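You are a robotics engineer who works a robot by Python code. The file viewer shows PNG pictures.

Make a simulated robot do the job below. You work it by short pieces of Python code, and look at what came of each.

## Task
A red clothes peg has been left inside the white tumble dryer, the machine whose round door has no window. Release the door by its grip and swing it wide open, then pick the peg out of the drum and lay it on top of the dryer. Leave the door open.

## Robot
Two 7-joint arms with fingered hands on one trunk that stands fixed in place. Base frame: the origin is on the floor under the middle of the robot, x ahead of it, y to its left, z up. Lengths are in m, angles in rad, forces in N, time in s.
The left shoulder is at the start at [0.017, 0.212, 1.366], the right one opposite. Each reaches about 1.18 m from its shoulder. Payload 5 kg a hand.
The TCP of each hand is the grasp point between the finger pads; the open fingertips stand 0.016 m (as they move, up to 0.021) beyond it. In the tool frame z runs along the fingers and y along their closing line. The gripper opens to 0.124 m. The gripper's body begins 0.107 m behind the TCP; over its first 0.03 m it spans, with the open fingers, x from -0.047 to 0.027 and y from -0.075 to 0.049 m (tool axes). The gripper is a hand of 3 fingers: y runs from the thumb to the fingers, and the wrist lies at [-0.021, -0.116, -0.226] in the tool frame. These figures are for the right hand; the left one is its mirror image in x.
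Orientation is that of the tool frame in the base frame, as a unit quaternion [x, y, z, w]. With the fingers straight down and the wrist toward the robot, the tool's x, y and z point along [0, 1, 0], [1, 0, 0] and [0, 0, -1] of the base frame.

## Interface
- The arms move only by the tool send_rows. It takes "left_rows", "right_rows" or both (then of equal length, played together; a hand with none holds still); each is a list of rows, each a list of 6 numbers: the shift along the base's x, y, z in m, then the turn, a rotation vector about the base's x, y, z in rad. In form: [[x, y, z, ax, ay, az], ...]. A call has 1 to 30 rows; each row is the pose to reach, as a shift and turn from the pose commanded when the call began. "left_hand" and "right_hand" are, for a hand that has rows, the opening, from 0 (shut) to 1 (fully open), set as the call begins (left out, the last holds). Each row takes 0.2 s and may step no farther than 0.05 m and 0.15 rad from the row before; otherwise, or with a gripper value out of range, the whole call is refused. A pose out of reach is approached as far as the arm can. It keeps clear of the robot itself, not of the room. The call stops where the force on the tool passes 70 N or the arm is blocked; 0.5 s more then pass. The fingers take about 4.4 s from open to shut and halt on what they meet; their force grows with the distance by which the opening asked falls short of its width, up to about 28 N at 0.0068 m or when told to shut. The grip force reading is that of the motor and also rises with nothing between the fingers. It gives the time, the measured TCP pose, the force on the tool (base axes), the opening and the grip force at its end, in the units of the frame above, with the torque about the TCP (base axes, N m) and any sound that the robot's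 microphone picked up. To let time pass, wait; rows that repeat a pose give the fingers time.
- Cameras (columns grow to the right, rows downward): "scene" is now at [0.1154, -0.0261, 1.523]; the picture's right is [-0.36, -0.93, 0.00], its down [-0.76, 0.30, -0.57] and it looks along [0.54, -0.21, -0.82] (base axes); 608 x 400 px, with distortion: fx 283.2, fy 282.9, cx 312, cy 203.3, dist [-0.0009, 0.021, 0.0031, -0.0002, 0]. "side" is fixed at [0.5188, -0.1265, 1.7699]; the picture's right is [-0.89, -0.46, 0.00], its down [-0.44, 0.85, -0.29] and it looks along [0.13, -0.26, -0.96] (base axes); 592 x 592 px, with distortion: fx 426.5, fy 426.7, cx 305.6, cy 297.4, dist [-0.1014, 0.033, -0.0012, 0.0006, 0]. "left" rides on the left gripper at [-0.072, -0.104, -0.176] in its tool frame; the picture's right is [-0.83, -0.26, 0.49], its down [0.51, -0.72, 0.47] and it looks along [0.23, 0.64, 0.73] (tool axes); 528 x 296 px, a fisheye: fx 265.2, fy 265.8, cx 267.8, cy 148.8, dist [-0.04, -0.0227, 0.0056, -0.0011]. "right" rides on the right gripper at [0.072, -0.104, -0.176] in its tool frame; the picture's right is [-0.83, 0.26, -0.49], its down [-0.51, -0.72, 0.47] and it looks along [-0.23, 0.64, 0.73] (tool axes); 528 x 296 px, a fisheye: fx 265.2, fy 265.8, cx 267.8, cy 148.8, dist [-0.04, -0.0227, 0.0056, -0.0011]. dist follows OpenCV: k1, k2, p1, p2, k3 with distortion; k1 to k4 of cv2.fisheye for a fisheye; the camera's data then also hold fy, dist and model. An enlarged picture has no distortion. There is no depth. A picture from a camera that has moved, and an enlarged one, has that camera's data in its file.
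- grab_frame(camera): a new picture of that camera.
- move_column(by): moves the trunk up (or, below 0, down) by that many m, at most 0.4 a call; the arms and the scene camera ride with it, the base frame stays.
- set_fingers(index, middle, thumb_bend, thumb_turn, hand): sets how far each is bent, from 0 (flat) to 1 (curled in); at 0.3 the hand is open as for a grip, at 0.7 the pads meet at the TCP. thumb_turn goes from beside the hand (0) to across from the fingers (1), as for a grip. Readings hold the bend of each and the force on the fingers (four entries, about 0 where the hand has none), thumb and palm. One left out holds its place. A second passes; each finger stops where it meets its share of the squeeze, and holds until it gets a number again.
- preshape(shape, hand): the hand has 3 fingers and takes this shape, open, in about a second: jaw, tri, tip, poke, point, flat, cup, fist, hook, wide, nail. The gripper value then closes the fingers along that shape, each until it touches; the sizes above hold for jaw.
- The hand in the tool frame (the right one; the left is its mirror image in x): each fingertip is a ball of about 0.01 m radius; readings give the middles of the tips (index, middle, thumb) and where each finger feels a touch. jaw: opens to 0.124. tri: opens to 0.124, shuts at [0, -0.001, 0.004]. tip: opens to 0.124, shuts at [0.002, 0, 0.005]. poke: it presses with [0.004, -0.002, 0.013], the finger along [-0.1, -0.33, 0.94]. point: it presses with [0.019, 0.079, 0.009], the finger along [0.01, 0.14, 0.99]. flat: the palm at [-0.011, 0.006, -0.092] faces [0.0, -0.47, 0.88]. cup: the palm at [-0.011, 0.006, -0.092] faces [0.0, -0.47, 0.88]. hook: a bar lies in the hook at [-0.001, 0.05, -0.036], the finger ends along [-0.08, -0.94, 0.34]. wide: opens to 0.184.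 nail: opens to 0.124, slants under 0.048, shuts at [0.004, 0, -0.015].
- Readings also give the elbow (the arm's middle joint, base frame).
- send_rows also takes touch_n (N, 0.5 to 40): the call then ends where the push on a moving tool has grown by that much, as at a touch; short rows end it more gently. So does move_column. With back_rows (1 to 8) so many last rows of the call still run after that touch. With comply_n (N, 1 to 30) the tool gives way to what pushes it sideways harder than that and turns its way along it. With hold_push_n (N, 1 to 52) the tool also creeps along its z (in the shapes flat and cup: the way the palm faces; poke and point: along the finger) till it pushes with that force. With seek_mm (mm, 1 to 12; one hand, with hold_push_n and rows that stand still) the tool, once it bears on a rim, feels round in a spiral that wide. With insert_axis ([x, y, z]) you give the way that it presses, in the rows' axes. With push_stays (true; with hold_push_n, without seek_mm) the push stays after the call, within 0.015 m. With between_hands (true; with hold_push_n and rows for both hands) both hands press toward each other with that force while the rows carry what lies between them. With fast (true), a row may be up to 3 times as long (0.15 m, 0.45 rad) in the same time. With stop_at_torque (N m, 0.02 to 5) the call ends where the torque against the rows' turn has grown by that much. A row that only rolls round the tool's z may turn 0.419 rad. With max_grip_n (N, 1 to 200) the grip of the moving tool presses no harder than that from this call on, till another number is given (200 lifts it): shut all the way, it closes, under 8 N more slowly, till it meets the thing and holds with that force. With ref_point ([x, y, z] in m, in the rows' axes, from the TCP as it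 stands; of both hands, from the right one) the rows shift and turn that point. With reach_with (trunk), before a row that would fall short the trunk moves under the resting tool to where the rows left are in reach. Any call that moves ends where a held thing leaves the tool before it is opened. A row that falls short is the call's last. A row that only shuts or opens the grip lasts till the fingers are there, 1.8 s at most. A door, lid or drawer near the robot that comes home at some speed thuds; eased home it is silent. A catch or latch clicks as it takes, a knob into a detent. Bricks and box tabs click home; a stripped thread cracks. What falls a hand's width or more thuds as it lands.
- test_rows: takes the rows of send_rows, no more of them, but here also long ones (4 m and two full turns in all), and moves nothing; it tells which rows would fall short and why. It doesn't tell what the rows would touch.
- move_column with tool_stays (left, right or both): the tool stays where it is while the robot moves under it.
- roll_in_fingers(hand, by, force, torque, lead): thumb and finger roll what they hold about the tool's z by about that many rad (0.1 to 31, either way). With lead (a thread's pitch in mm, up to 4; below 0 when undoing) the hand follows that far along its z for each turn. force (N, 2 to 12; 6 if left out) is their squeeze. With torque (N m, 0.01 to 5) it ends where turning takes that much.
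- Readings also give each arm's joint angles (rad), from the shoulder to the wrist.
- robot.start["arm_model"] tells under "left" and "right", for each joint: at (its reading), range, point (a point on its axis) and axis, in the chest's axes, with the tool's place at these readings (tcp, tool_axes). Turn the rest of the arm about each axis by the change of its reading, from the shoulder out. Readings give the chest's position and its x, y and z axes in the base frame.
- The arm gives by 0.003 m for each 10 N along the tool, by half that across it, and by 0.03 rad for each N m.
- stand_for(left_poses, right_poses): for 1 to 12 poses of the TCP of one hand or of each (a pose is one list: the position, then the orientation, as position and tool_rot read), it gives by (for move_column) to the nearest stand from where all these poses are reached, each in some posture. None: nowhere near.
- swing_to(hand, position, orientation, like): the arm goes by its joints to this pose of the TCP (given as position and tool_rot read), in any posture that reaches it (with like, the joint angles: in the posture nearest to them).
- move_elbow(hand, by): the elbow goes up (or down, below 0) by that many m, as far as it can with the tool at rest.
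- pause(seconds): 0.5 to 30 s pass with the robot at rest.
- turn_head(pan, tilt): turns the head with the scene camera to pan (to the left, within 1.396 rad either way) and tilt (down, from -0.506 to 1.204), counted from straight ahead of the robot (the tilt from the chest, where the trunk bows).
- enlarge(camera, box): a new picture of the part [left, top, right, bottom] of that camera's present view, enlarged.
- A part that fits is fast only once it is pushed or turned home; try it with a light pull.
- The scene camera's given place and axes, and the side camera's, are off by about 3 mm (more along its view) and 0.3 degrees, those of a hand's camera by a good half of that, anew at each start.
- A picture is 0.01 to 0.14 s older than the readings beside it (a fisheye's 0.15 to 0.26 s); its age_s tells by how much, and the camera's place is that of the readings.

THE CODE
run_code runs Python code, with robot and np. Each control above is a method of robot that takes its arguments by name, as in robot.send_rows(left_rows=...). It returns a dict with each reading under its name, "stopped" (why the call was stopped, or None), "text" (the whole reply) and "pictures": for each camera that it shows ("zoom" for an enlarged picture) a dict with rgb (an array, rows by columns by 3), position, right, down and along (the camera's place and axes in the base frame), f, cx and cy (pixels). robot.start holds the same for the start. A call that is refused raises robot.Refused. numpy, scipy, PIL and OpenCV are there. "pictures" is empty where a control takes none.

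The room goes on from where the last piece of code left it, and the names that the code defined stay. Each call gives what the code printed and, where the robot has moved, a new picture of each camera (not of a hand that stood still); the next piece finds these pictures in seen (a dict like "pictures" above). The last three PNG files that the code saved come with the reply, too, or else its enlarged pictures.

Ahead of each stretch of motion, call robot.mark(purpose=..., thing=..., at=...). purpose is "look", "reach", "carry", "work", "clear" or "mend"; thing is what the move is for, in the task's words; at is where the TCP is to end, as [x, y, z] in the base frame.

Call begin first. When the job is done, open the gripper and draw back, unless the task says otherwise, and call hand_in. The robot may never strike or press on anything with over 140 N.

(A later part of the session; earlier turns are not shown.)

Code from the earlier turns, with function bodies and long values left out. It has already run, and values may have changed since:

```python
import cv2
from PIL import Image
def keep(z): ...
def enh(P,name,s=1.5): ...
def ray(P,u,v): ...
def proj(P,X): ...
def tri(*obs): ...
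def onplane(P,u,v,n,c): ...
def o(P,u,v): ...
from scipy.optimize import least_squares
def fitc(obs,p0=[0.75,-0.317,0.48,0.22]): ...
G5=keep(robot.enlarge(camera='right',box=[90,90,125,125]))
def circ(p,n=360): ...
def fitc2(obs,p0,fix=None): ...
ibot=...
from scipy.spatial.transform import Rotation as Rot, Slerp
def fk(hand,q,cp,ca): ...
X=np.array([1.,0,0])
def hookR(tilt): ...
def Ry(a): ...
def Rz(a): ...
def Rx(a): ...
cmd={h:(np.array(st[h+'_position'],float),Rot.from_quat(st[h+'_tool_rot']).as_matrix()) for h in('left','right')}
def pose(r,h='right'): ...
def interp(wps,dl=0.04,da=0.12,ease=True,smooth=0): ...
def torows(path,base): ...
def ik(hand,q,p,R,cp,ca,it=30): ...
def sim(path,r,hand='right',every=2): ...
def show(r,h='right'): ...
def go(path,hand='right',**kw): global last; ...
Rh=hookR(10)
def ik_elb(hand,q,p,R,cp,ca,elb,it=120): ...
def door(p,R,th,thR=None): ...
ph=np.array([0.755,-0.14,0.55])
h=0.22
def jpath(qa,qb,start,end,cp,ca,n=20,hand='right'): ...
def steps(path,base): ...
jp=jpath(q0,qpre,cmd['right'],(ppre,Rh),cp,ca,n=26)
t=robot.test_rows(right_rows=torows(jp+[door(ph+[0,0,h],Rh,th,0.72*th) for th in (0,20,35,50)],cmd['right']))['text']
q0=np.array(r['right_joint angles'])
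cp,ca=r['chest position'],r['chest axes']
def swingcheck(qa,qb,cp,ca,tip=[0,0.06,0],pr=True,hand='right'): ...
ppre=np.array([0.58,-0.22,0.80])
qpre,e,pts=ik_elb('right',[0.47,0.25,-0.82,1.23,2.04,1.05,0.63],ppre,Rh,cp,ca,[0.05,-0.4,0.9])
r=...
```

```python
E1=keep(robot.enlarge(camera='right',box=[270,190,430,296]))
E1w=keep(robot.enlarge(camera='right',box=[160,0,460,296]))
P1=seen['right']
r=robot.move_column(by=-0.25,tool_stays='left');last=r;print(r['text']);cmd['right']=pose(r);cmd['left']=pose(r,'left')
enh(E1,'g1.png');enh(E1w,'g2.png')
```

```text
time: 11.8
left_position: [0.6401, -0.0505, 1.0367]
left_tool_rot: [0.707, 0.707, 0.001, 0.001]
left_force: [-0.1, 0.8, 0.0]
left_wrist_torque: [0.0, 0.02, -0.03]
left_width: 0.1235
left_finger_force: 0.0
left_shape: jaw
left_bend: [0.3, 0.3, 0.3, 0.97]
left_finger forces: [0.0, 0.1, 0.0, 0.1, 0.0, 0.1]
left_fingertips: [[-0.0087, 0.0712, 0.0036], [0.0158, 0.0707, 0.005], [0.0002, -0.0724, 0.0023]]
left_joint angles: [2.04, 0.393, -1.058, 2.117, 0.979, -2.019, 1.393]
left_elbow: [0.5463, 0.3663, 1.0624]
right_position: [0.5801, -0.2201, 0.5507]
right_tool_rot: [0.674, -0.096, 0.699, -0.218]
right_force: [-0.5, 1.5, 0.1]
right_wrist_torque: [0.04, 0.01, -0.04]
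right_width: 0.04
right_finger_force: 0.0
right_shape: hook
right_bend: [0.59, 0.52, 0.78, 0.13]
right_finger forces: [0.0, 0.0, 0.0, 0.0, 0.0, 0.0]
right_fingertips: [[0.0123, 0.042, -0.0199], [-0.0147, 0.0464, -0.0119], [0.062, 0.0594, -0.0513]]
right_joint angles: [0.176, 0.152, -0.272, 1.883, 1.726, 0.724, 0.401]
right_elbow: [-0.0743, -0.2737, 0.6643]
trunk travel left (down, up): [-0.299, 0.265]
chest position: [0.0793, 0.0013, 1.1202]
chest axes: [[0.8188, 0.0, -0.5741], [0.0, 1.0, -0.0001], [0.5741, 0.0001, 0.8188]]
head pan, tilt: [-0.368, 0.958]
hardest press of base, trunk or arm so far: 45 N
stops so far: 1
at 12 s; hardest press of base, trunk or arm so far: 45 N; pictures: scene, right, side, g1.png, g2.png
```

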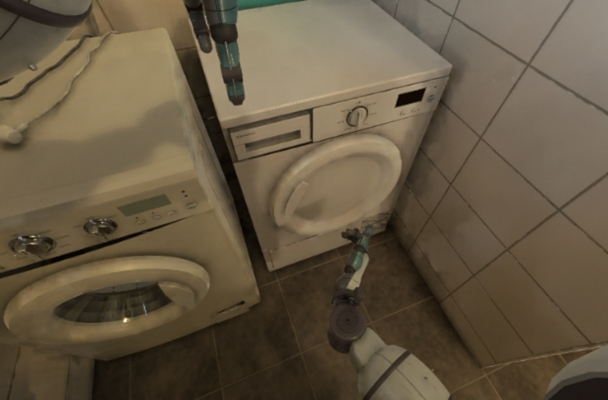

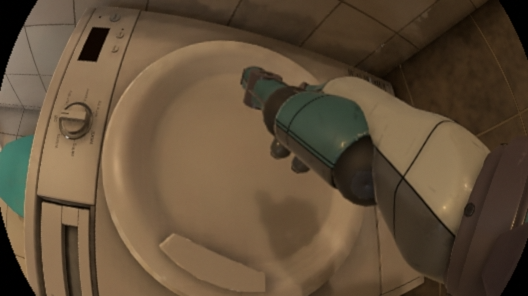

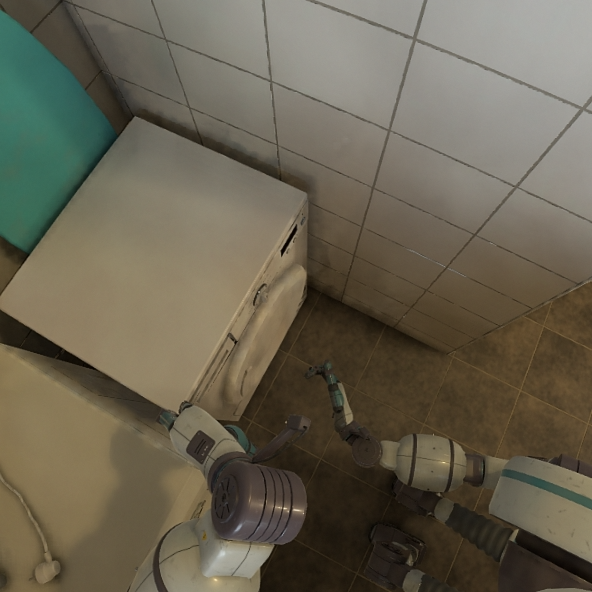

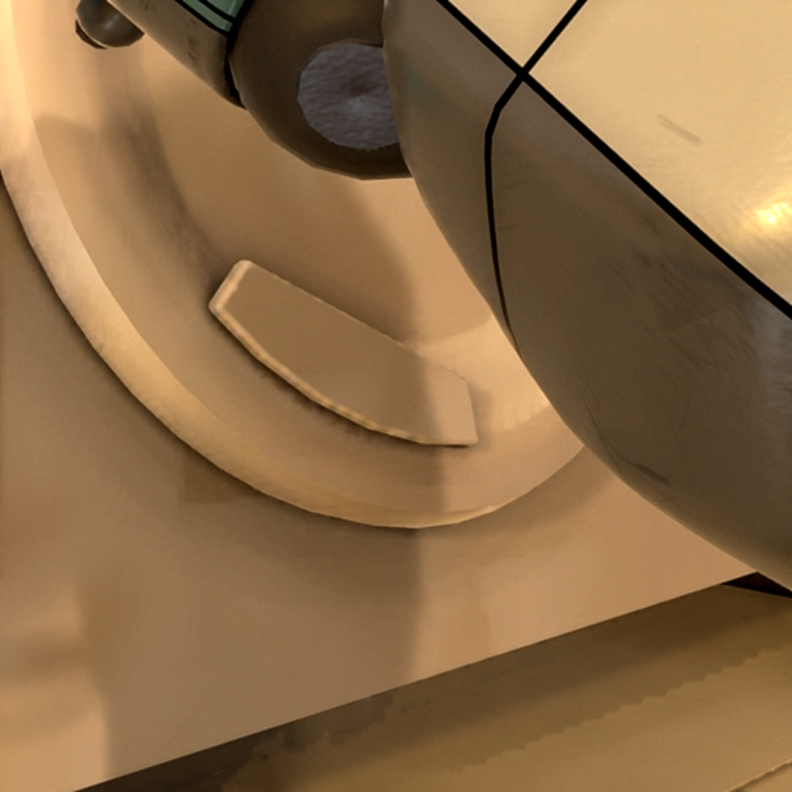

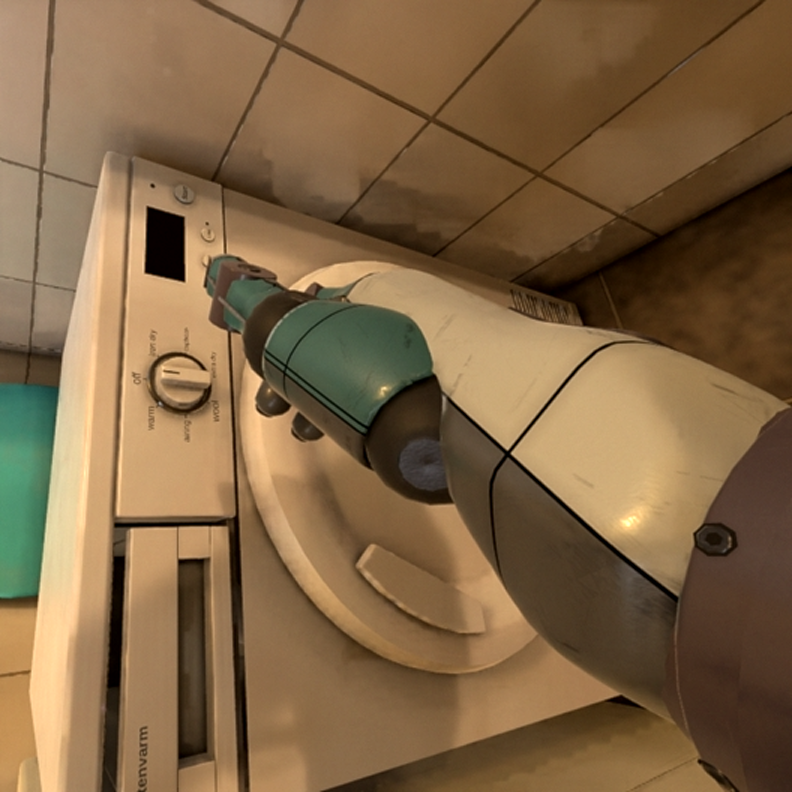

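```python
P2=seen['right']
E2=keep(robot.enlarge(camera='right',box=[140,190,300,296]))
E2w=keep(robot.enlarge(camera='right',box=[90,30,370,296]))
E3=keep(robot.enlarge(camera='scene',box=[262,125,412,245]))
enh(E2,'g1.png');enh(E2w,'g2.png');enh(E3,'g3.png')
```

```text
at 12 s; hardest press of base, trunk or arm so far: 45 N; pictures: g1.png, g2.png, g3.png
```

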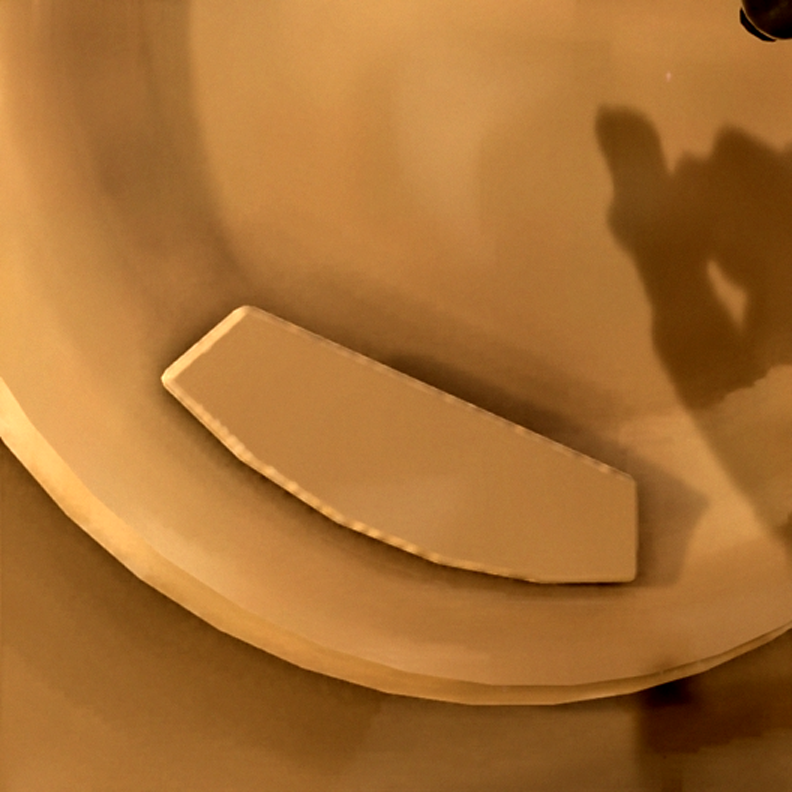

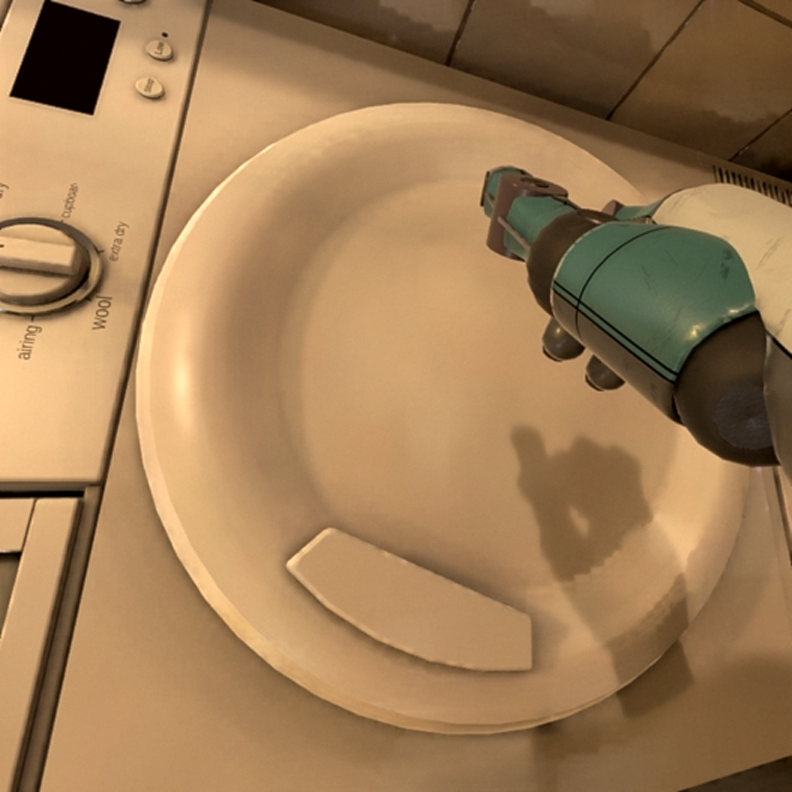

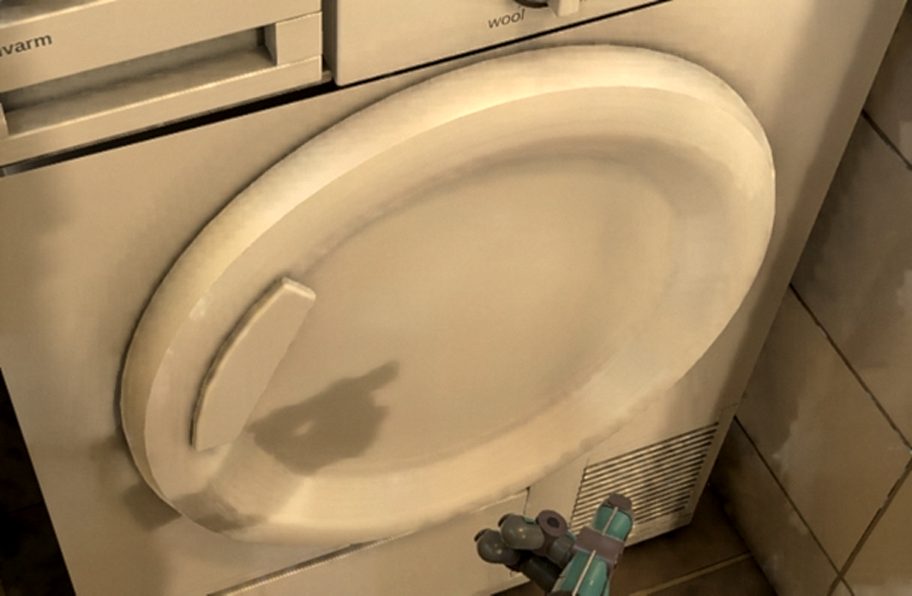

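```python
TO=tri(o(E1,217,310),o(E2,167,381),o(E3,285,284),o(G5,489,325));print(TO)
TI=tri(o(E1,251,265),o(E2,248,307),o(E3,314,298),o(G5,568,418));print(TI)
BI=tri(o(E1,469,382),o(E2,636,479),o(E3,234,440),o(G5,338,578));print(BI)
BO=tri(o(E1,477,442),o(E2,635,580),o(E3,198,450),o(G5,239,523));print(BO)
print(tri(o(E1,251,265),o(E2,248,307)),tri(o(E1,469,382),o(E2,636,479)))
print('thumb shadow tip',tri(o(E2w,513,427),o(E3,396,362)))
print('hole',tri(o(E2w,579,524),o(E3,306,429)))
print('kn1',tri(o(E2w,581,436),o(E3,388,407)))
print('valley',tri(o(E2w,546,458),o(E3,372,392)))
print('edge',tri(o(E2w,563,581),o(E3,254,441)))
inn=[o(E2w,*p) for p in [(302,400),(306,340),(330,270),(380,208),(450,184),(318,490),(671,450),(650,520),(610,560)]]+[o(E3,*p) for p in [(280,463),(330,474),(400,470),(480,446),(560,392),(420,200),(520,158),(600,153)]]
print(fitc2(inn,[0.755,-0.317,0.478,0.165]))
cr=[o(E2w,*p) for p in [(142,400),(150,310),(200,215),(160,505),(220,607),(330,695),(450,726)]]+[o(E3,*p) for p in [(145,430),(175,335),(260,230),(380,145),(500,99),(620,85)]]+[o(E1,*p) for p in [(40,130),(100,310),(220,435),(400,508)]]
print(fitc2(cr,[0.735,-0.317,0.478,0.225]))
print(fitc2(ibot[:7]+inn,[0.755,-0.317,0.478,0.165]))
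```

```text
(array([ 0.7175, -0.1833,  0.6305]), [0.0017, 0.0011, 0.0013, 0.0026])
(array([ 0.7173, -0.2007,  0.6108]), [0.0004, 0.0012, 0.0017, 0.0019])
(array([ 0.7166, -0.1446,  0.4924]), [0.0004, 0.0012, 0.0018, 0.0005])
(array([ 0.7164, -0.1196,  0.4945]), [0.0011, 0.0016, 0.0011, 0.0015])
(array([ 0.7164, -0.2004,  0.6121]), [0.0, 0.0]) (array([ 0.7153, -0.1454,  0.494 ]), [0.0002, 0.0002])
thumb shadow tip (array([ 0.7353, -0.2642,  0.4926]), [0.0011, 0.0011])
hole (array([ 0.7374, -0.1988,  0.4433]), [0.0006, 0.0006])
kn1 (array([ 0.7401, -0.2616,  0.434 ]), [0.0002, 0.0002])
valley (array([ 0.7334, -0.2446,  0.4689]), [0.0011, 0.0011])
edge (array([ 0.73  , -0.1613,  0.4622]), [0.0016, 0.0016])
(array([ 0.7522, -0.316 ,  0.4787,  0.1593]), array([-0.0074, -0.0155, -0.012 ,  0.0085,  0.0133,  0.0224, -0.0113,  0.0015, -0.0007,  0.0013,  0.0003,  0.0011,  0.0024, -0.0022, -0.0061,
        0.0013,  0.006 ]))
(array([ 0.729 , -0.3088,  0.4977,  0.2173]), array([-0.0034,  0.0033,  0.0008,  0.    , -0.0016,  0.0016,  0.0024,  0.0019, -0.0016, -0.0005,  0.0013,  0.0006,  0.0003, -0.0104,  0.0107,
        0.002 , -0.0072]))
(array([ 0.748 , -0.3145,  0.4807,  0.1577]), array([ 0.0001,  0.0003,  0.0003, -0.0023,  0.0072,  0.0067,  0.0036, -0.008 , -0.016 , -0.0125,  0.008 ,  0.0129,  0.0217, -0.0118,  0.0009,
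       -0.0015,  0.0002, -0.0013, -0.0007,  0.0006, -0.0039, -0.0026,  0.005 ,  0.0095]))
at 12 s; hardest press of base, trunk or arm so far: 45 N; pictures: none, as the robot has not moved
```

```python
F1=keep(robot.enlarge(camera='right',box=[235,175,345,285]))
F2=keep(robot.enlarge(camera='scene',box=[275,175,340,235]))
F3=keep(robot.enlarge(camera='side',box=[222,345,282,405]))
F4=keep(robot.enlarge(camera='left',box=[362,170,432,240]))
def enh2(P,name,s=1.5,plo=3,phi=99):
    im=P['rgb'].astype(float).mean(2)
    lo,hi=np.percentile(im,plo),np.percentile(im,phi)
    im=np.clip((im-lo)/(hi-lo),0,1)*255
    im=cv2.resize(im.astype(np.uint8),None,fx=s,fy=s,interpolation=cv2.INTER_CUBIC)
    Image.fromarray(im).save(name)
enh2(F1,'g1.png',plo=8);enh2(F2,'g2.png');enh2(F3,'g3.png',plo=25)
```

```text
at 12 s; hardest press of base, trunk or arm so far: 45 N; pictures: g1.png, g2.png, g3.png
```

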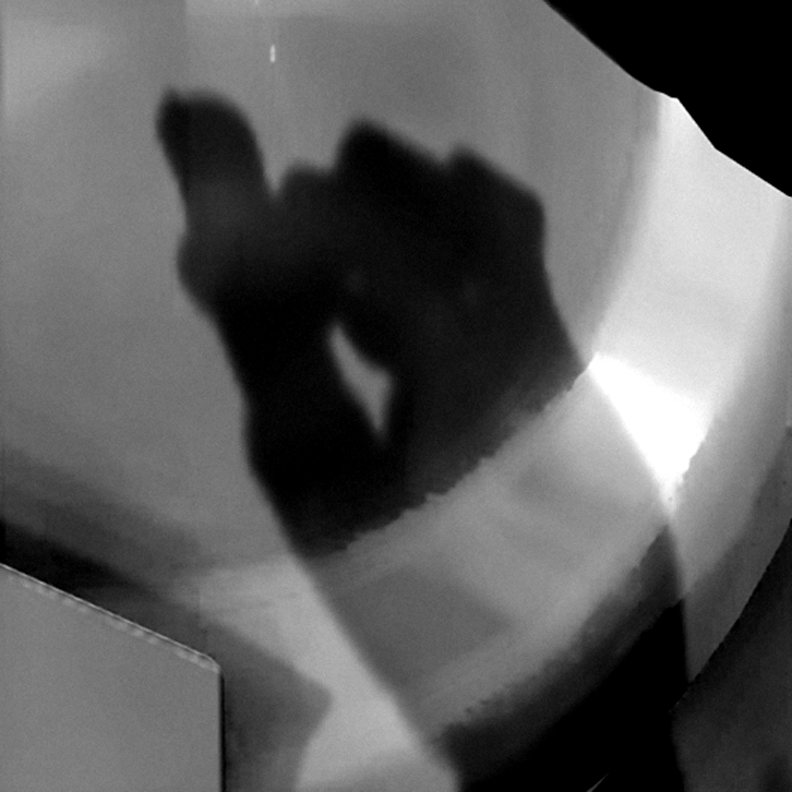

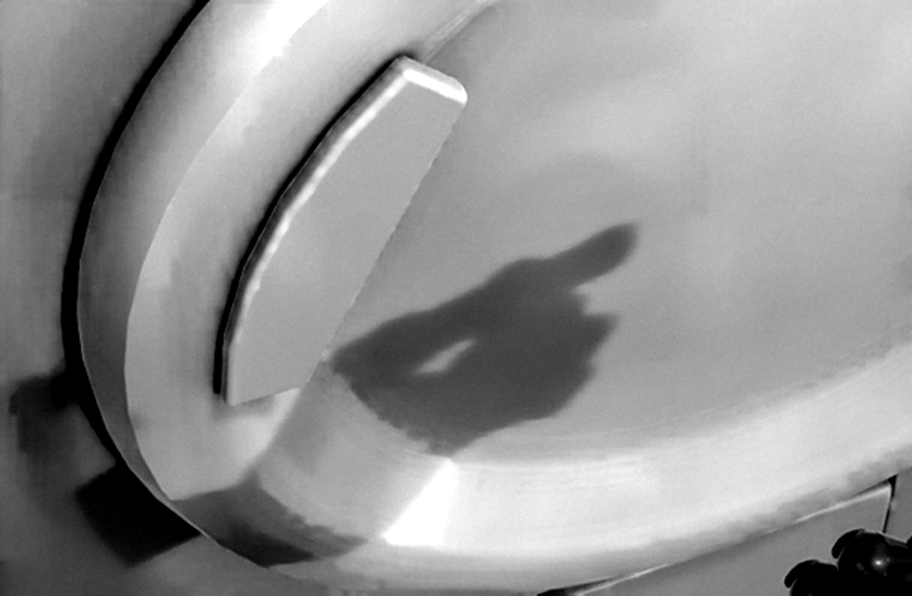

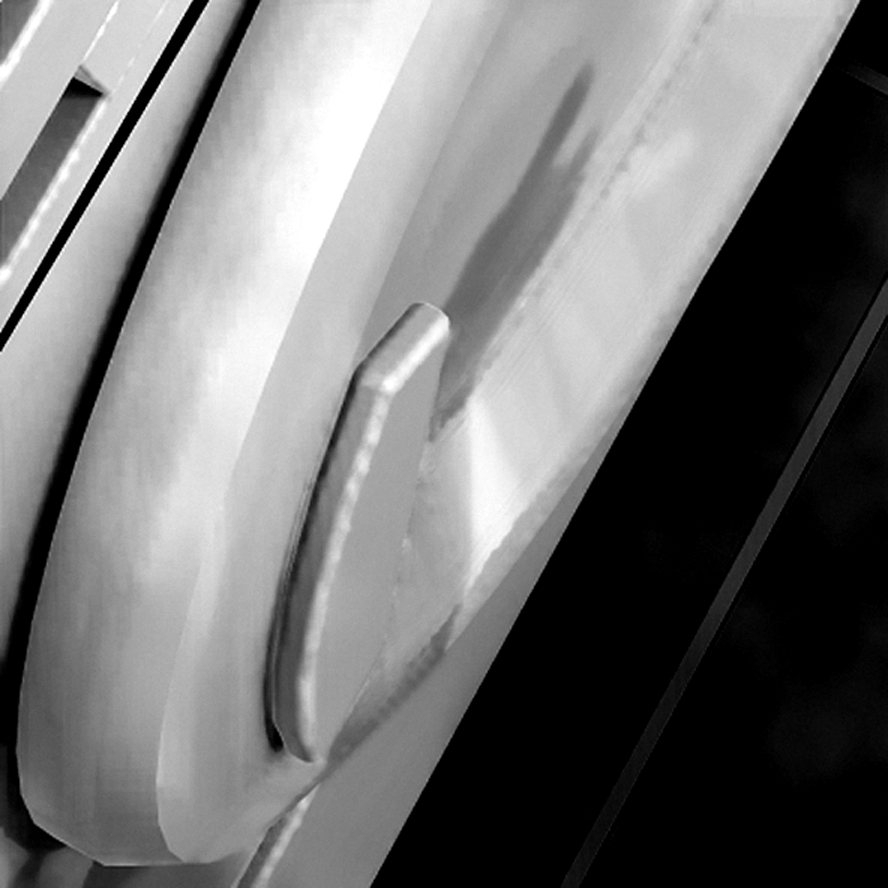

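```python
enh2(F4,'g1.png',plo=20)
W1=keep(robot.enlarge(camera='scene',box=[140,255,220,320]));enh(W1,'g2.png')
enh2(G5,'g3.png',plo=8)
```

```text
at 12 s; hardest press of base, trunk or arm so far: 45 N; pictures: g1.png, g2.png, g3.png
```

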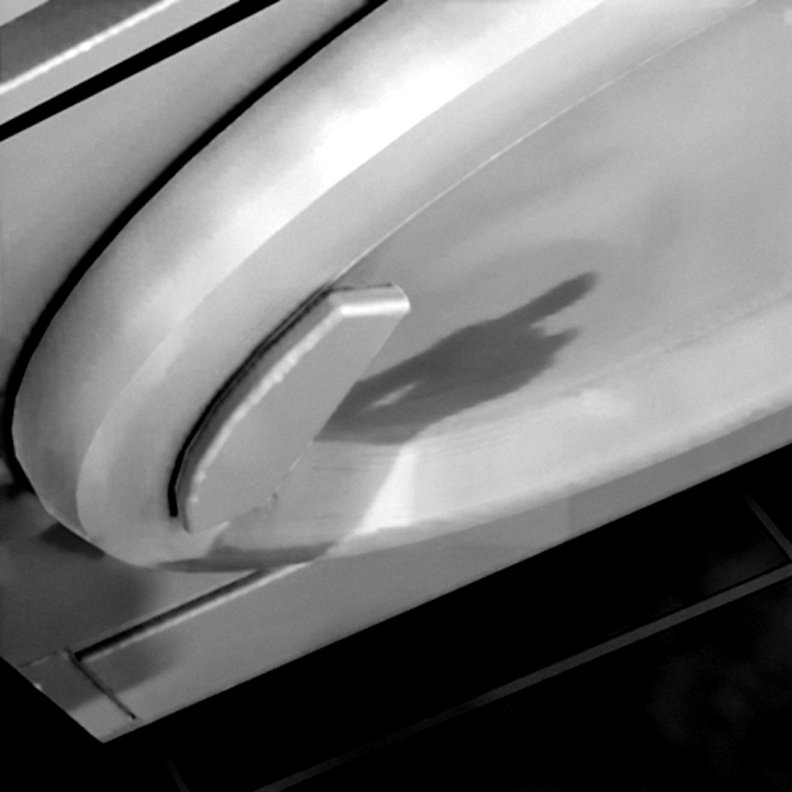

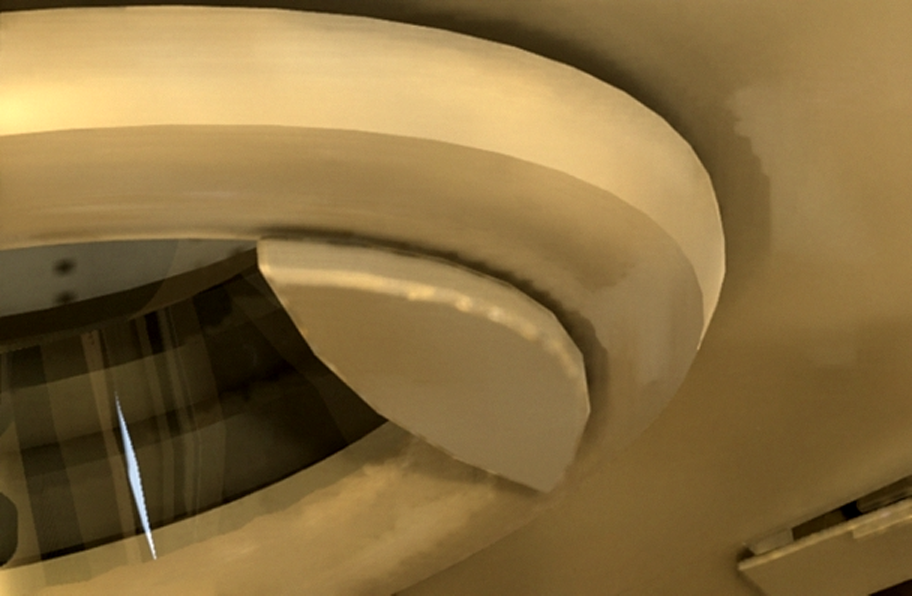

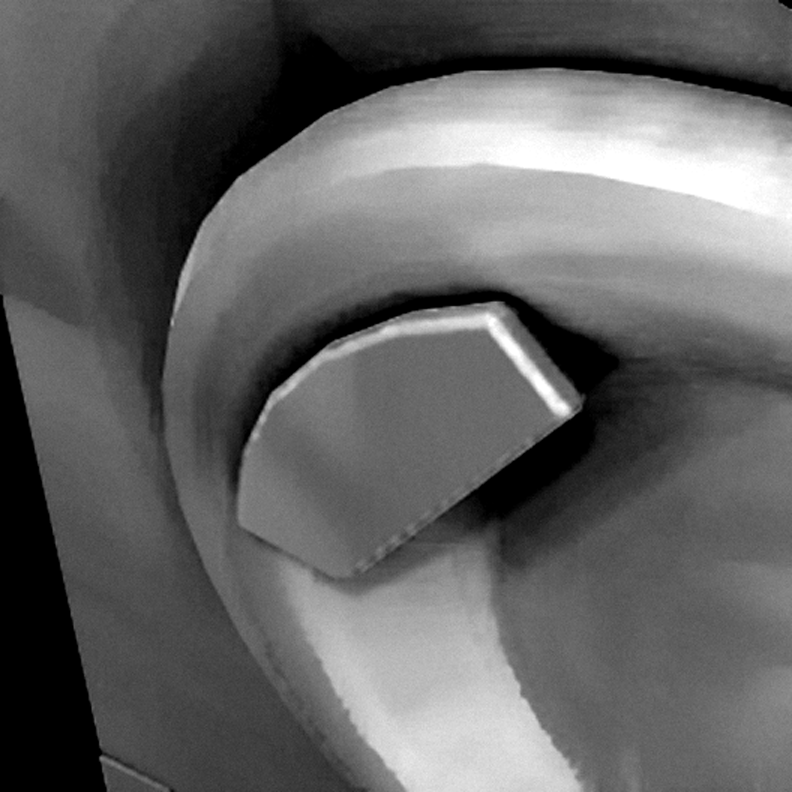

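```python
feat={
'TO':[('r1',E1,217,310),('r2',E2,169,381),('sc',F2,407,78),('si',F3,387,392),('le',F4,343,313),('r0',G5,489,325)],
'TI':[('r1',E1,251,265),('r2',E2,248,309),('sc',F2,465,103),('si',F3,447,328),('le',F4,408,310),('r0',G5,568,416)],
'BI':[('r1',E1,469,382),('r2',F1,221,665),('sc',F2,302,386),('r0',G5,338,578)],
'BO':[('r1',E1,477,442),('r2',E2,635,580),('sc',F2,231,405),('si',F3,315,761),('le',F4,194,534),('r0',G5,239,523)],
'thumb':[('r2',F1,168,90),('sc',F2,636,223),('si',F3,591,62),('le',F4,598,272)],
'kn':[('r2',F1,358,118),('sc',F2,620,317),('si',F3,598,128),('le',F4,580,330)],
'valley':[('r2',F1,276,205),('sc',F2,570,291),('si',F3,555,168),('le',F4,532,325)],
'hole1':[('r2',F1,335,322),('sc',F2,475,340),('le',F4,417,383)],
'hole2':[('r2',F1,383,440),('sc',F2,415,373),('le',F4,372,407)],
'grooveR':[('r2',F1,590,365),('sc',F2,449,459),('si',F3,467,408),('le',F4,410,442)],
'grooveL':[('r2',F1,300,560),('sc',F2,330,359)],
'ridgeR':[('r2',F1,670,505),('sc',F2,380,543),('si',F3,474,575),('le',F4,352,535)],
'ridgeL':[('r2',F1,430,740),('sc',F2,255,470)],
}
names=list(feat);cams=['r0','r1','r2','sc','si','le']
def res(x):
    Xs=x[:3*len(names)].reshape(-1,3);off=x[3*len(names):].reshape(-1,2);out=[]
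    for n,Xn in zip(names,Xs):
        for c,P,u,v in feat[n]:
            _,u,v=o(P,u,v)
            out+=list(((proj(P,Xn)[0]+off[cams.index(c)]*P['f'])-[u,v])/2.0)
    out+=list((off/np.array([.003,.002,.002,.006,.006,.004])[:,None]).ravel())
    return out
x0=np.r_[np.array([tri(*[o(*f[1:]) for f in feat[n]])[0] for n in names]).ravel(),np.zeros(12)]
Rr=least_squares(res,x0);Xs=dict(zip(names,Rr.x[:3*len(names)].reshape(-1,3)))
for n in names: print(n,Xs[n],'r=%.3f'%np.hypot(Xs[n][1]+0.317,Xs[n][2]-0.482))
print(Rr.x[-12:],np.sqrt(np.mean(np.square(Rr.fun))))
# plate thickness: back corner on the top end, in side and left pictures
for P,uv in ((F3,(416,303)),(F4,(392,284))):
    print(onplane(*o(P,*uv),[0,0,1],Xs['TI'][2])-onplane(*o(P,*( (449,319) if P is F3 else (410,300))),[0,0,1],Xs['TI'][2]))
```

```text
TO [ 0.7174 -0.1831  0.6303] r=0.200
TI [ 0.717  -0.2     0.6115] r=0.174
BI [ 0.7161 -0.1447  0.4939] r=0.173
BO [ 0.7171 -0.119   0.4948] r=0.198
thumb [ 0.7383 -0.2686  0.4911] r=0.049
kn [ 0.7388 -0.2634  0.4378] r=0.069
valley [ 0.7393 -0.246   0.4627] r=0.074
hole1 [ 0.7439 -0.2126  0.4453] r=0.111
hole2 [ 0.7445 -0.1892  0.4346] r=0.136
grooveR [ 0.746 -0.202  0.368] r=0.162
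grooveL [ 0.7462 -0.1617  0.4579] r=0.157
ridgeR [ 0.7268 -0.1686  0.3628] r=0.190
ridgeL [ 0.7237 -0.1257  0.4408] r=0.196
[ 0.0025  0.0025 -0.0007 -0.0009  0.0003  0.0025 -0.0006  0.0025 -0.0031  0.001   0.0037 -0.0002] 1.133103333148863
[0.0069 0.0003 0.    ]
[0.0059 0.0013 0.    ]
at 12 s; hardest press of base, trunk or arm so far: 45 N; pictures: none, as the robot has not moved
```

```python
M=(Xs['TI']+Xs['BI'])/2;tg=Xs['TI']-Xs['BI'];tg[0]=0;tg/=np.linalg.norm(tg);rad=np.array([0,tg[2],-tg[1]])
ft=np.array(last['right_fingertips']);mt=(ft[0]+ft[1])/2
u=ft[0]-ft[1];u/=np.linalg.norm(u);d=np.array([-0.08,-0.94,0.34]);d-=u*(d@u);d/=np.linalg.norm(d)
al=np.radians(13);dw=np.cos(al)*rad+np.sin(al)*X
Rk=np.stack([tg,dw,np.cross(tg,dw)],1)@np.stack([u,d,np.cross(u,d)],1).T
def tipat(x,rr,R=None):
    R=Rk if R is None else R
    p=M+rad*rr;p[0]=x
    return (p-R@mt,R)
def tips(r):
    p,R=pose(r);T=p+np.array(r['right_fingertips'])@R.T
    return T
def tiprep(r):
    for n,T in zip('imt',tips(r)): print(' ',n,np.round(T,4),'rad %.4f tan %.4f'%((T-M)@rad,(T-M)@tg))
tgt=tipat(0.712,-0.023)
print(M,rad,Rk,tgt[0],'wrist',tgt[0]+Rk@[-.021,-.116,-.226],'thumb',tgt[0]+Rk@ft[2])
path=interp([cmd['right'],tgt],dl=0.025)
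t=robot.test_rows(right_rows=torows(path+[tipat(0.735,-0.023),tipat(0.735,0.005)],cmd['right']))['text'];print(t)
if t.startswith('every'):
    robot.mark(purpose='reach',thing='grip of the dryer door',at=list(map(float,tipat(0.735,0)[0])))
    r=go(path);show(r);tiprep(r)
```

```text
[ 0.7166 -0.1723  0.5527] [0.     0.9048 0.4258] [[ 0.2951  0.0794  0.9522]
 [-0.5162 -0.8253  0.2288]
 [ 0.804  -0.559  -0.2025]] [ 0.724  -0.1537  0.5653] wrist [ 0.4934 -0.0988  0.6591] thumb [ 0.6981 -0.2464  0.5924]
every row is in reach
right fingertips at the last pose, as now bent (base frame): [[0.735, -0.174, 0.567], [0.735, -0.162, 0.541], [0.721, -0.221, 0.603]]
t 13.8 stopped None
  right_position [0.7247, -0.1534, 0.5655]
  right_tool_rot [0.759, -0.145, 0.58, -0.259]
  right_force [0.0, -0.4, -0.7]
  right_wrist_torque [0.02, 0.0, 0.01]
  right_width 0.04
  right_finger_force 0.1
  right_shape hook
  right_bend [0.59, 0.52, 0.78, 0.13]
  right_finger forces [0.0, 0.0, 0.0, 0.0, 0.0, 0.0]
  right_fingertips [[0.0123, 0.042, -0.0199], [-0.0147, 0.0464, -0.0119], [0.062, 0.0594, -0.0513]]
  right_joint angles [0.55, 0.215, -0.442, 1.845, 2.447, 1.038, -0.131]
  right_elbow [0.0975, -0.3009, 0.6381]
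  right joints allow a turn about the tool's z of [0.349, -6.283]
  trunk travel left (down, up) [-0.299, 0.265]
  chest position [0.079, 0.0012, 1.1207]
  chest axes [[0.8191, 0.0, -0.5736], [0.0, 1.0, 0.0], [0.5736, 0.0, 0.8191]]
  i [ 0.7126 -0.1989  0.5557] rad -0.0227 tan 0.0140
  m [ 0.7129 -0.1867  0.5299] rad -0.0226 tan -0.0145
  t [ 0.6982 -0.2461  0.592 ] rad -0.0500 tan 0.0670
at 14 s; hardest press of base, trunk or arm so far: 45 N; pictures: scene, right, side
```

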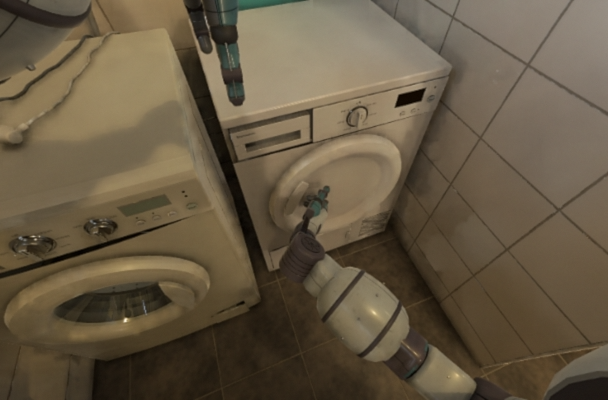

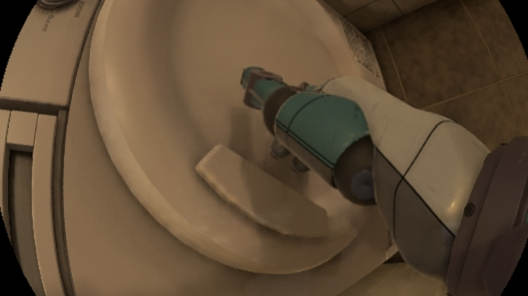

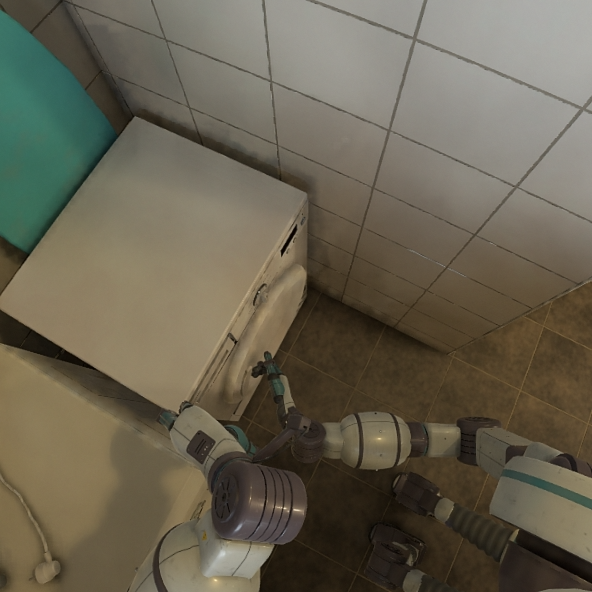

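```python
K1=keep(robot.enlarge(camera='right',box=[185,100,345,250]))
K2=keep(robot.enlarge(camera='side',box=[222,335,292,405]))
K3=keep(robot.enlarge(camera='left',box=[370,165,450,245]))
enh(K1,'g1.png');enh(K2,'g2.png');enh(K3,'g3.png')
for n in('TO','TI','BI','BO'):print(n,(proj(K1,Xs[n])[0]+.5)*1.5-.5)
def doortip(T0,R0_,th,thR,HG=HG):
    T=HG+Rz(th)@(T0-HG);R=Rz(thR)@R0_
    return (T-R@mt,R)
T0=M.copy();T0[0]=0.735
for k in (0.4,0.7,1.0):
    path=[tipat(0.735,-0.023),tipat(0.735,0.0)]+[doortip(T0,Rk,th,k*th) for th in range(4,61,4)]
    print(k,robot.test_rows(right_rows=torows(path,cmd['right']))['text']);sim(path,last,every=3)
```

```text
TO [101.6182 334.4325]
TI [205.9727 234.3964]
BI [688.6619 543.1021]
BO [702.0897 670.2754]
0.4 every row is in reach
right fingertips at the last pose, as now bent (base frame): [[0.417, -0.38, 0.564], [0.413, -0.369, 0.538], [0.424, -0.428, 0.601]]
0 [ 0.747 -0.154  0.565] q [ 0.59  0.21 -0.44  1.81  2.47  1.04 -0.15] e0.000 elb [ 0.12 -0.29  0.64] wr [ 0.52 -0.1   0.66]
3 [ 0.692 -0.138  0.575] q [ 0.5   0.25 -0.47  1.93  2.47  1.04 -0.17] e0.000 elb [ 0.07 -0.31  0.64] wr [ 0.46 -0.1   0.67]
6 [ 0.613 -0.159  0.575] q [ 0.33  0.37 -0.46  2.08  2.48  0.97 -0.15] e0.000 elb [ 0.   -0.37  0.67] wr [ 0.38 -0.14  0.67]
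9 [ 0.54  -0.197  0.575] q [ 0.15  0.52 -0.4   2.19  2.49  0.86 -0.08] e0.000 elb [-0.06 -0.44  0.72] wr [ 0.3  -0.19  0.67]
12 [ 0.476 -0.247  0.575] q [-0.06  0.66 -0.28  2.24  2.45  0.7   0.04] e0.000 elb [-0.12 -0.5   0.79] wr [ 0.24 -0.26  0.67]
15 [ 0.425 -0.31   0.575] q [-0.3   0.75 -0.08  2.23  2.36  0.47  0.2 ] e0.000 elb [-0.16 -0.53  0.86] wr [ 0.19 -0.35  0.67]
16 [ 0.41  -0.333  0.575] q [-0.37  0.75 -0.    2.21  2.33  0.38  0.26] e0.000 elb [-0.17 -0.54  0.88] wr [ 0.18 -0.38  0.67]
0.7 every row is in reach
right fingertips at the last pose, as now bent (base frame): [[0.419, -0.379, 0.564], [0.411, -0.37, 0.538], [0.44, -0.423, 0.601]]
0 [ 0.747 -0.154  0.565] q [ 0.59  0.21 -0.44  1.81  2.47  1.04 -0.15] e0.000 elb [ 0.12 -0.29  0.64] wr [ 0.52 -0.1   0.66]
3 [ 0.691 -0.138  0.575] q [ 0.49  0.28 -0.47  1.94  2.5   1.02 -0.19] e0.000 elb [ 0.07 -0.32  0.64] wr [ 0.46 -0.11  0.67]
6 [ 0.609 -0.159  0.575] q [ 0.32  0.45 -0.46  2.1   2.57  0.9  -0.18] e0.000 elb [ 0.   -0.4   0.68] wr [ 0.37 -0.16  0.67]
9 [ 0.533 -0.197  0.575] q [ 0.13  0.64 -0.39  2.19  2.59  0.72 -0.11] e0.000 elb [-0.06 -0.49  0.75] wr [ 0.3  -0.23  0.67]
12 [ 0.467 -0.249  0.575] q [-0.11  0.8  -0.23  2.21  2.54  0.47  0.01] e0.000 elb [-0.1  -0.55  0.83] wr [ 0.24 -0.32  0.67]
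15 [ 0.413 -0.313  0.575] q [-0.36  0.84  0.03  2.16  2.45  0.14  0.11] e0.000 elb [-0.15 -0.57  0.9 ] wr [ 0.2  -0.42  0.67]
16 [ 0.398 -0.337  0.575] q [-0.42  0.83  0.13  2.13  2.43  0.01  0.12] e0.000 elb [-0.16 -0.57  0.91] wr [ 0.19 -0.45  0.67]
1.0 every row is in reach
right fingertips at the last pose, as now bent (base frame): [[0.42, -0.377, 0.564], [0.41, -0.371, 0.538], [0.454, -0.413, 0.601]]
0 [ 0.747 -0.154  0.565] q [ 0.59  0.21 -0.44  1.81  2.47  1.04 -0.15] e0.000 elb [ 0.12 -0.29  0.64] wr [ 0.52 -0.1   0.66]
3 [ 0.689 -0.137  0.575] q [ 0.49  0.3  -0.47  1.95  2.54  0.99 -0.2 ] e0.000 elb [ 0.07 -0.34  0.65] wr [ 0.45 -0.11  0.67]
6 [ 0.604 -0.159  0.575] q [ 0.32  0.53 -0.46  2.1   2.65  0.82 -0.21] e0.000 elb [ 0.01 -0.44  0.7 ] wr [ 0.37 -0.19  0.67]
9 [ 0.526 -0.198  0.575] q [ 0.13  0.77 -0.39  2.18  2.69  0.57 -0.15] e0.000 elb [-0.04 -0.53  0.78] wr [ 0.3  -0.27  0.67]
12 [ 0.458 -0.252  0.575] q [-0.13  0.94 -0.19  2.17  2.64  0.24 -0.05] e0.000 elb [-0.07 -0.59  0.87] wr [ 0.25 -0.37  0.67]
15 [ 0.402 -0.319  0.575] q [-0.37  0.98  0.08  2.07  2.59 -0.15 -0.04] e0.000 elb [-0.1  -0.61  0.93] wr [ 0.23 -0.48  0.67]
16 [ 0.387 -0.344  0.575] q [-0.42  0.99  0.15  2.02  2.59 -0.28 -0.06] e0.000 elb [-0.11 -0.61  0.95] wr [ 0.22 -0.52  0.67]
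at 14 s; hardest press of base, trunk or arm so far: 45 N; pictures: scene, side, g1.png, g2.png, g3.png
```

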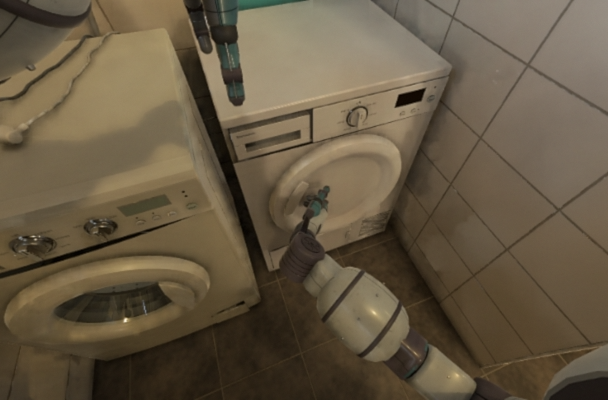

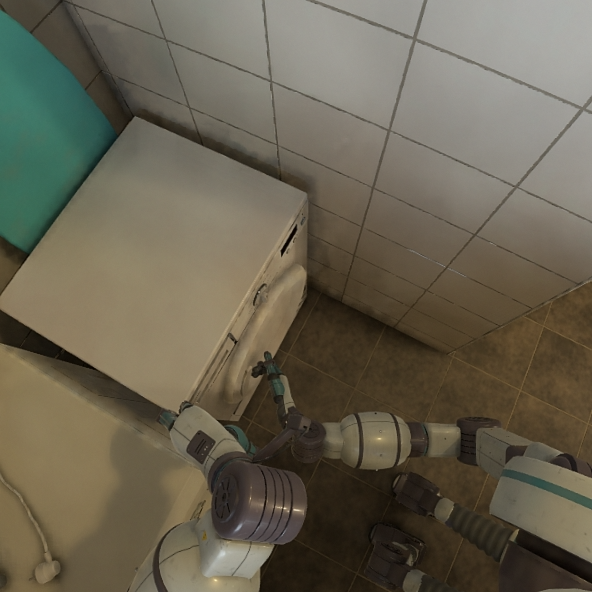

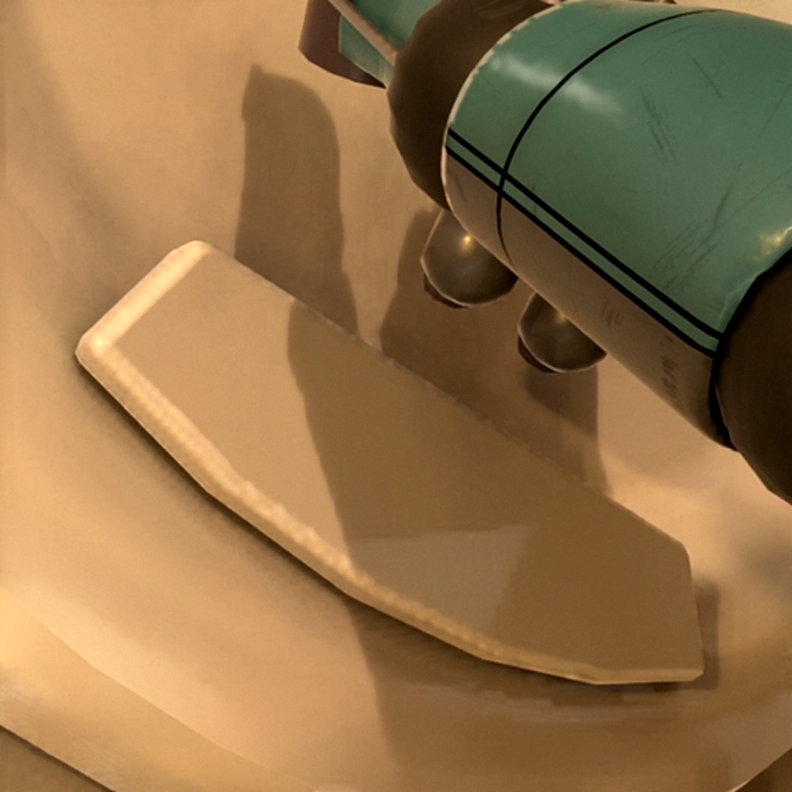

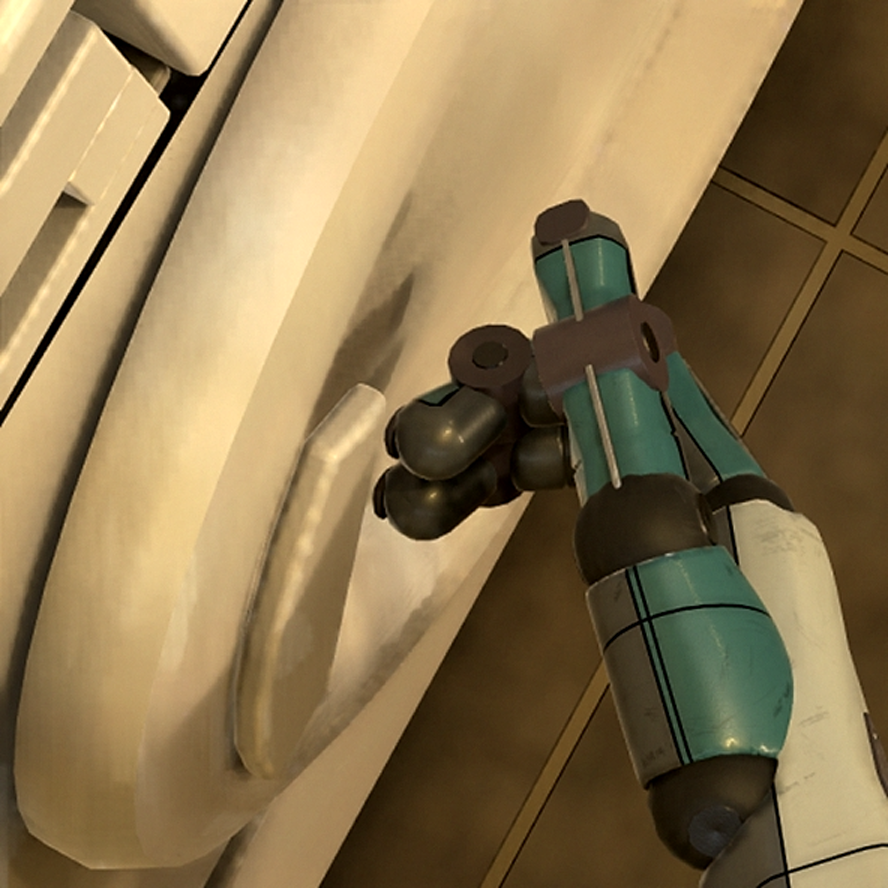

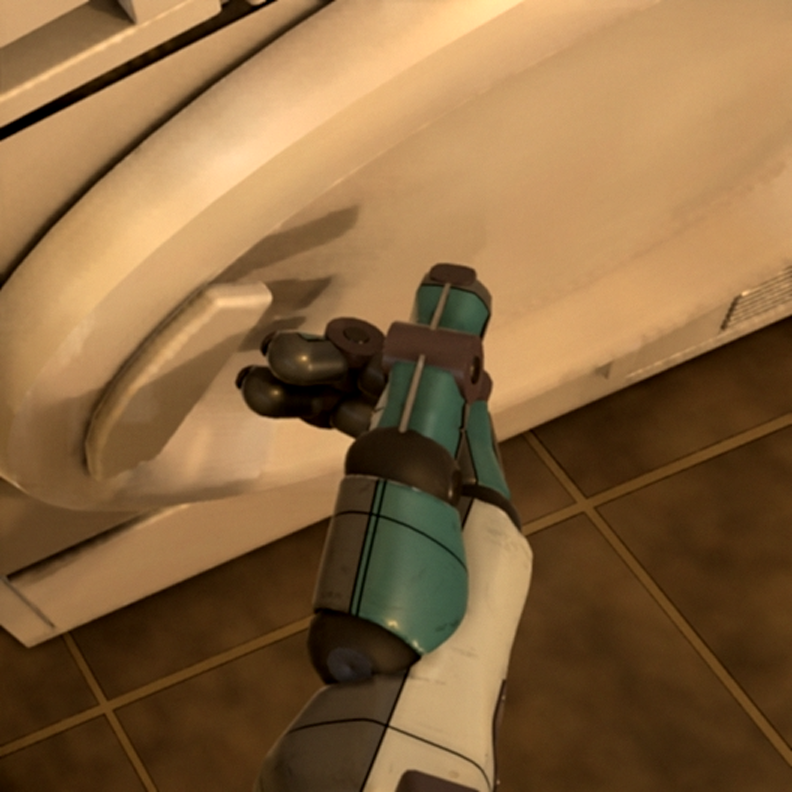

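```python
path=[tipat(x,-0.021) for x in (0.717,0.722,0.726,0.729,0.731,0.733,0.735,0.737,0.739,0.741,0.743)]
r=go(path,touch_n=3);print(r['text'].split('left_elbow')[1]);tiprep(r)
K3=keep(robot.enlarge(camera='left',box=[370,165,450,245]));enh(K3,'g3.png')
```

```text
: [0.5493, 0.3693, 1.0669]
right_position: [0.7444, -0.1528, 0.5646]
right_tool_rot: [0.759, -0.146, 0.579, -0.259]
right_force: [-1.7, -0.2, 0.3]
right_wrist_torque: [0.03, 0.0, -0.05]
right_width: 0.04
right_finger_force: 0.1
right_shape: hook
right_bend: [0.59, 0.52, 0.78, 0.13]
right_finger forces: [0.9, 0.2, 0.0, 0.0, 0.0, 0.0]
right_fingertips: [[0.0123, 0.042, -0.0199], [-0.0149, 0.0458, -0.0123], [0.062, 0.0594, -0.0513]]
right_touch: [[0.0169, 0.0364, -0.0099], -, -]
right_joint angles: [0.592, 0.199, -0.438, 1.803, 2.457, 1.033, -0.14]
right_elbow: [0.1154, -0.2898, 0.6366]
right joints allow a turn about the tool's z of: [0.349, -6.283]
trunk travel left (down, up): [-0.299, 0.264]
chest position: [0.0791, 0.0012, 1.1207]
chest axes: [[0.8191, 0.0, -0.5737], [0.0, 1.0, 0.0], [0.5737, 0.0, 0.8191]]
head pan, tilt: [-0.368, 0.958]
hardest press of base, trunk or arm so far: 45 N
stops so far: 1
stopped in row 9 (right hand): the force on the tool changed by as much as was asked; the commanded pose now lies on the row's line, as far along as the tool got
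  i [ 0.7322 -0.1983  0.5547] rad -0.0226 tan 0.0129
  m [ 0.732  -0.1855  0.5293] rad -0.0219 tan -0.0156
  t [ 0.7178 -0.2455  0.591 ] rad -0.0499 tan 0.0659
at 16 s; hardest press of base, trunk or arm so far: 45 N; pictures: scene, right, side, g3.png
```

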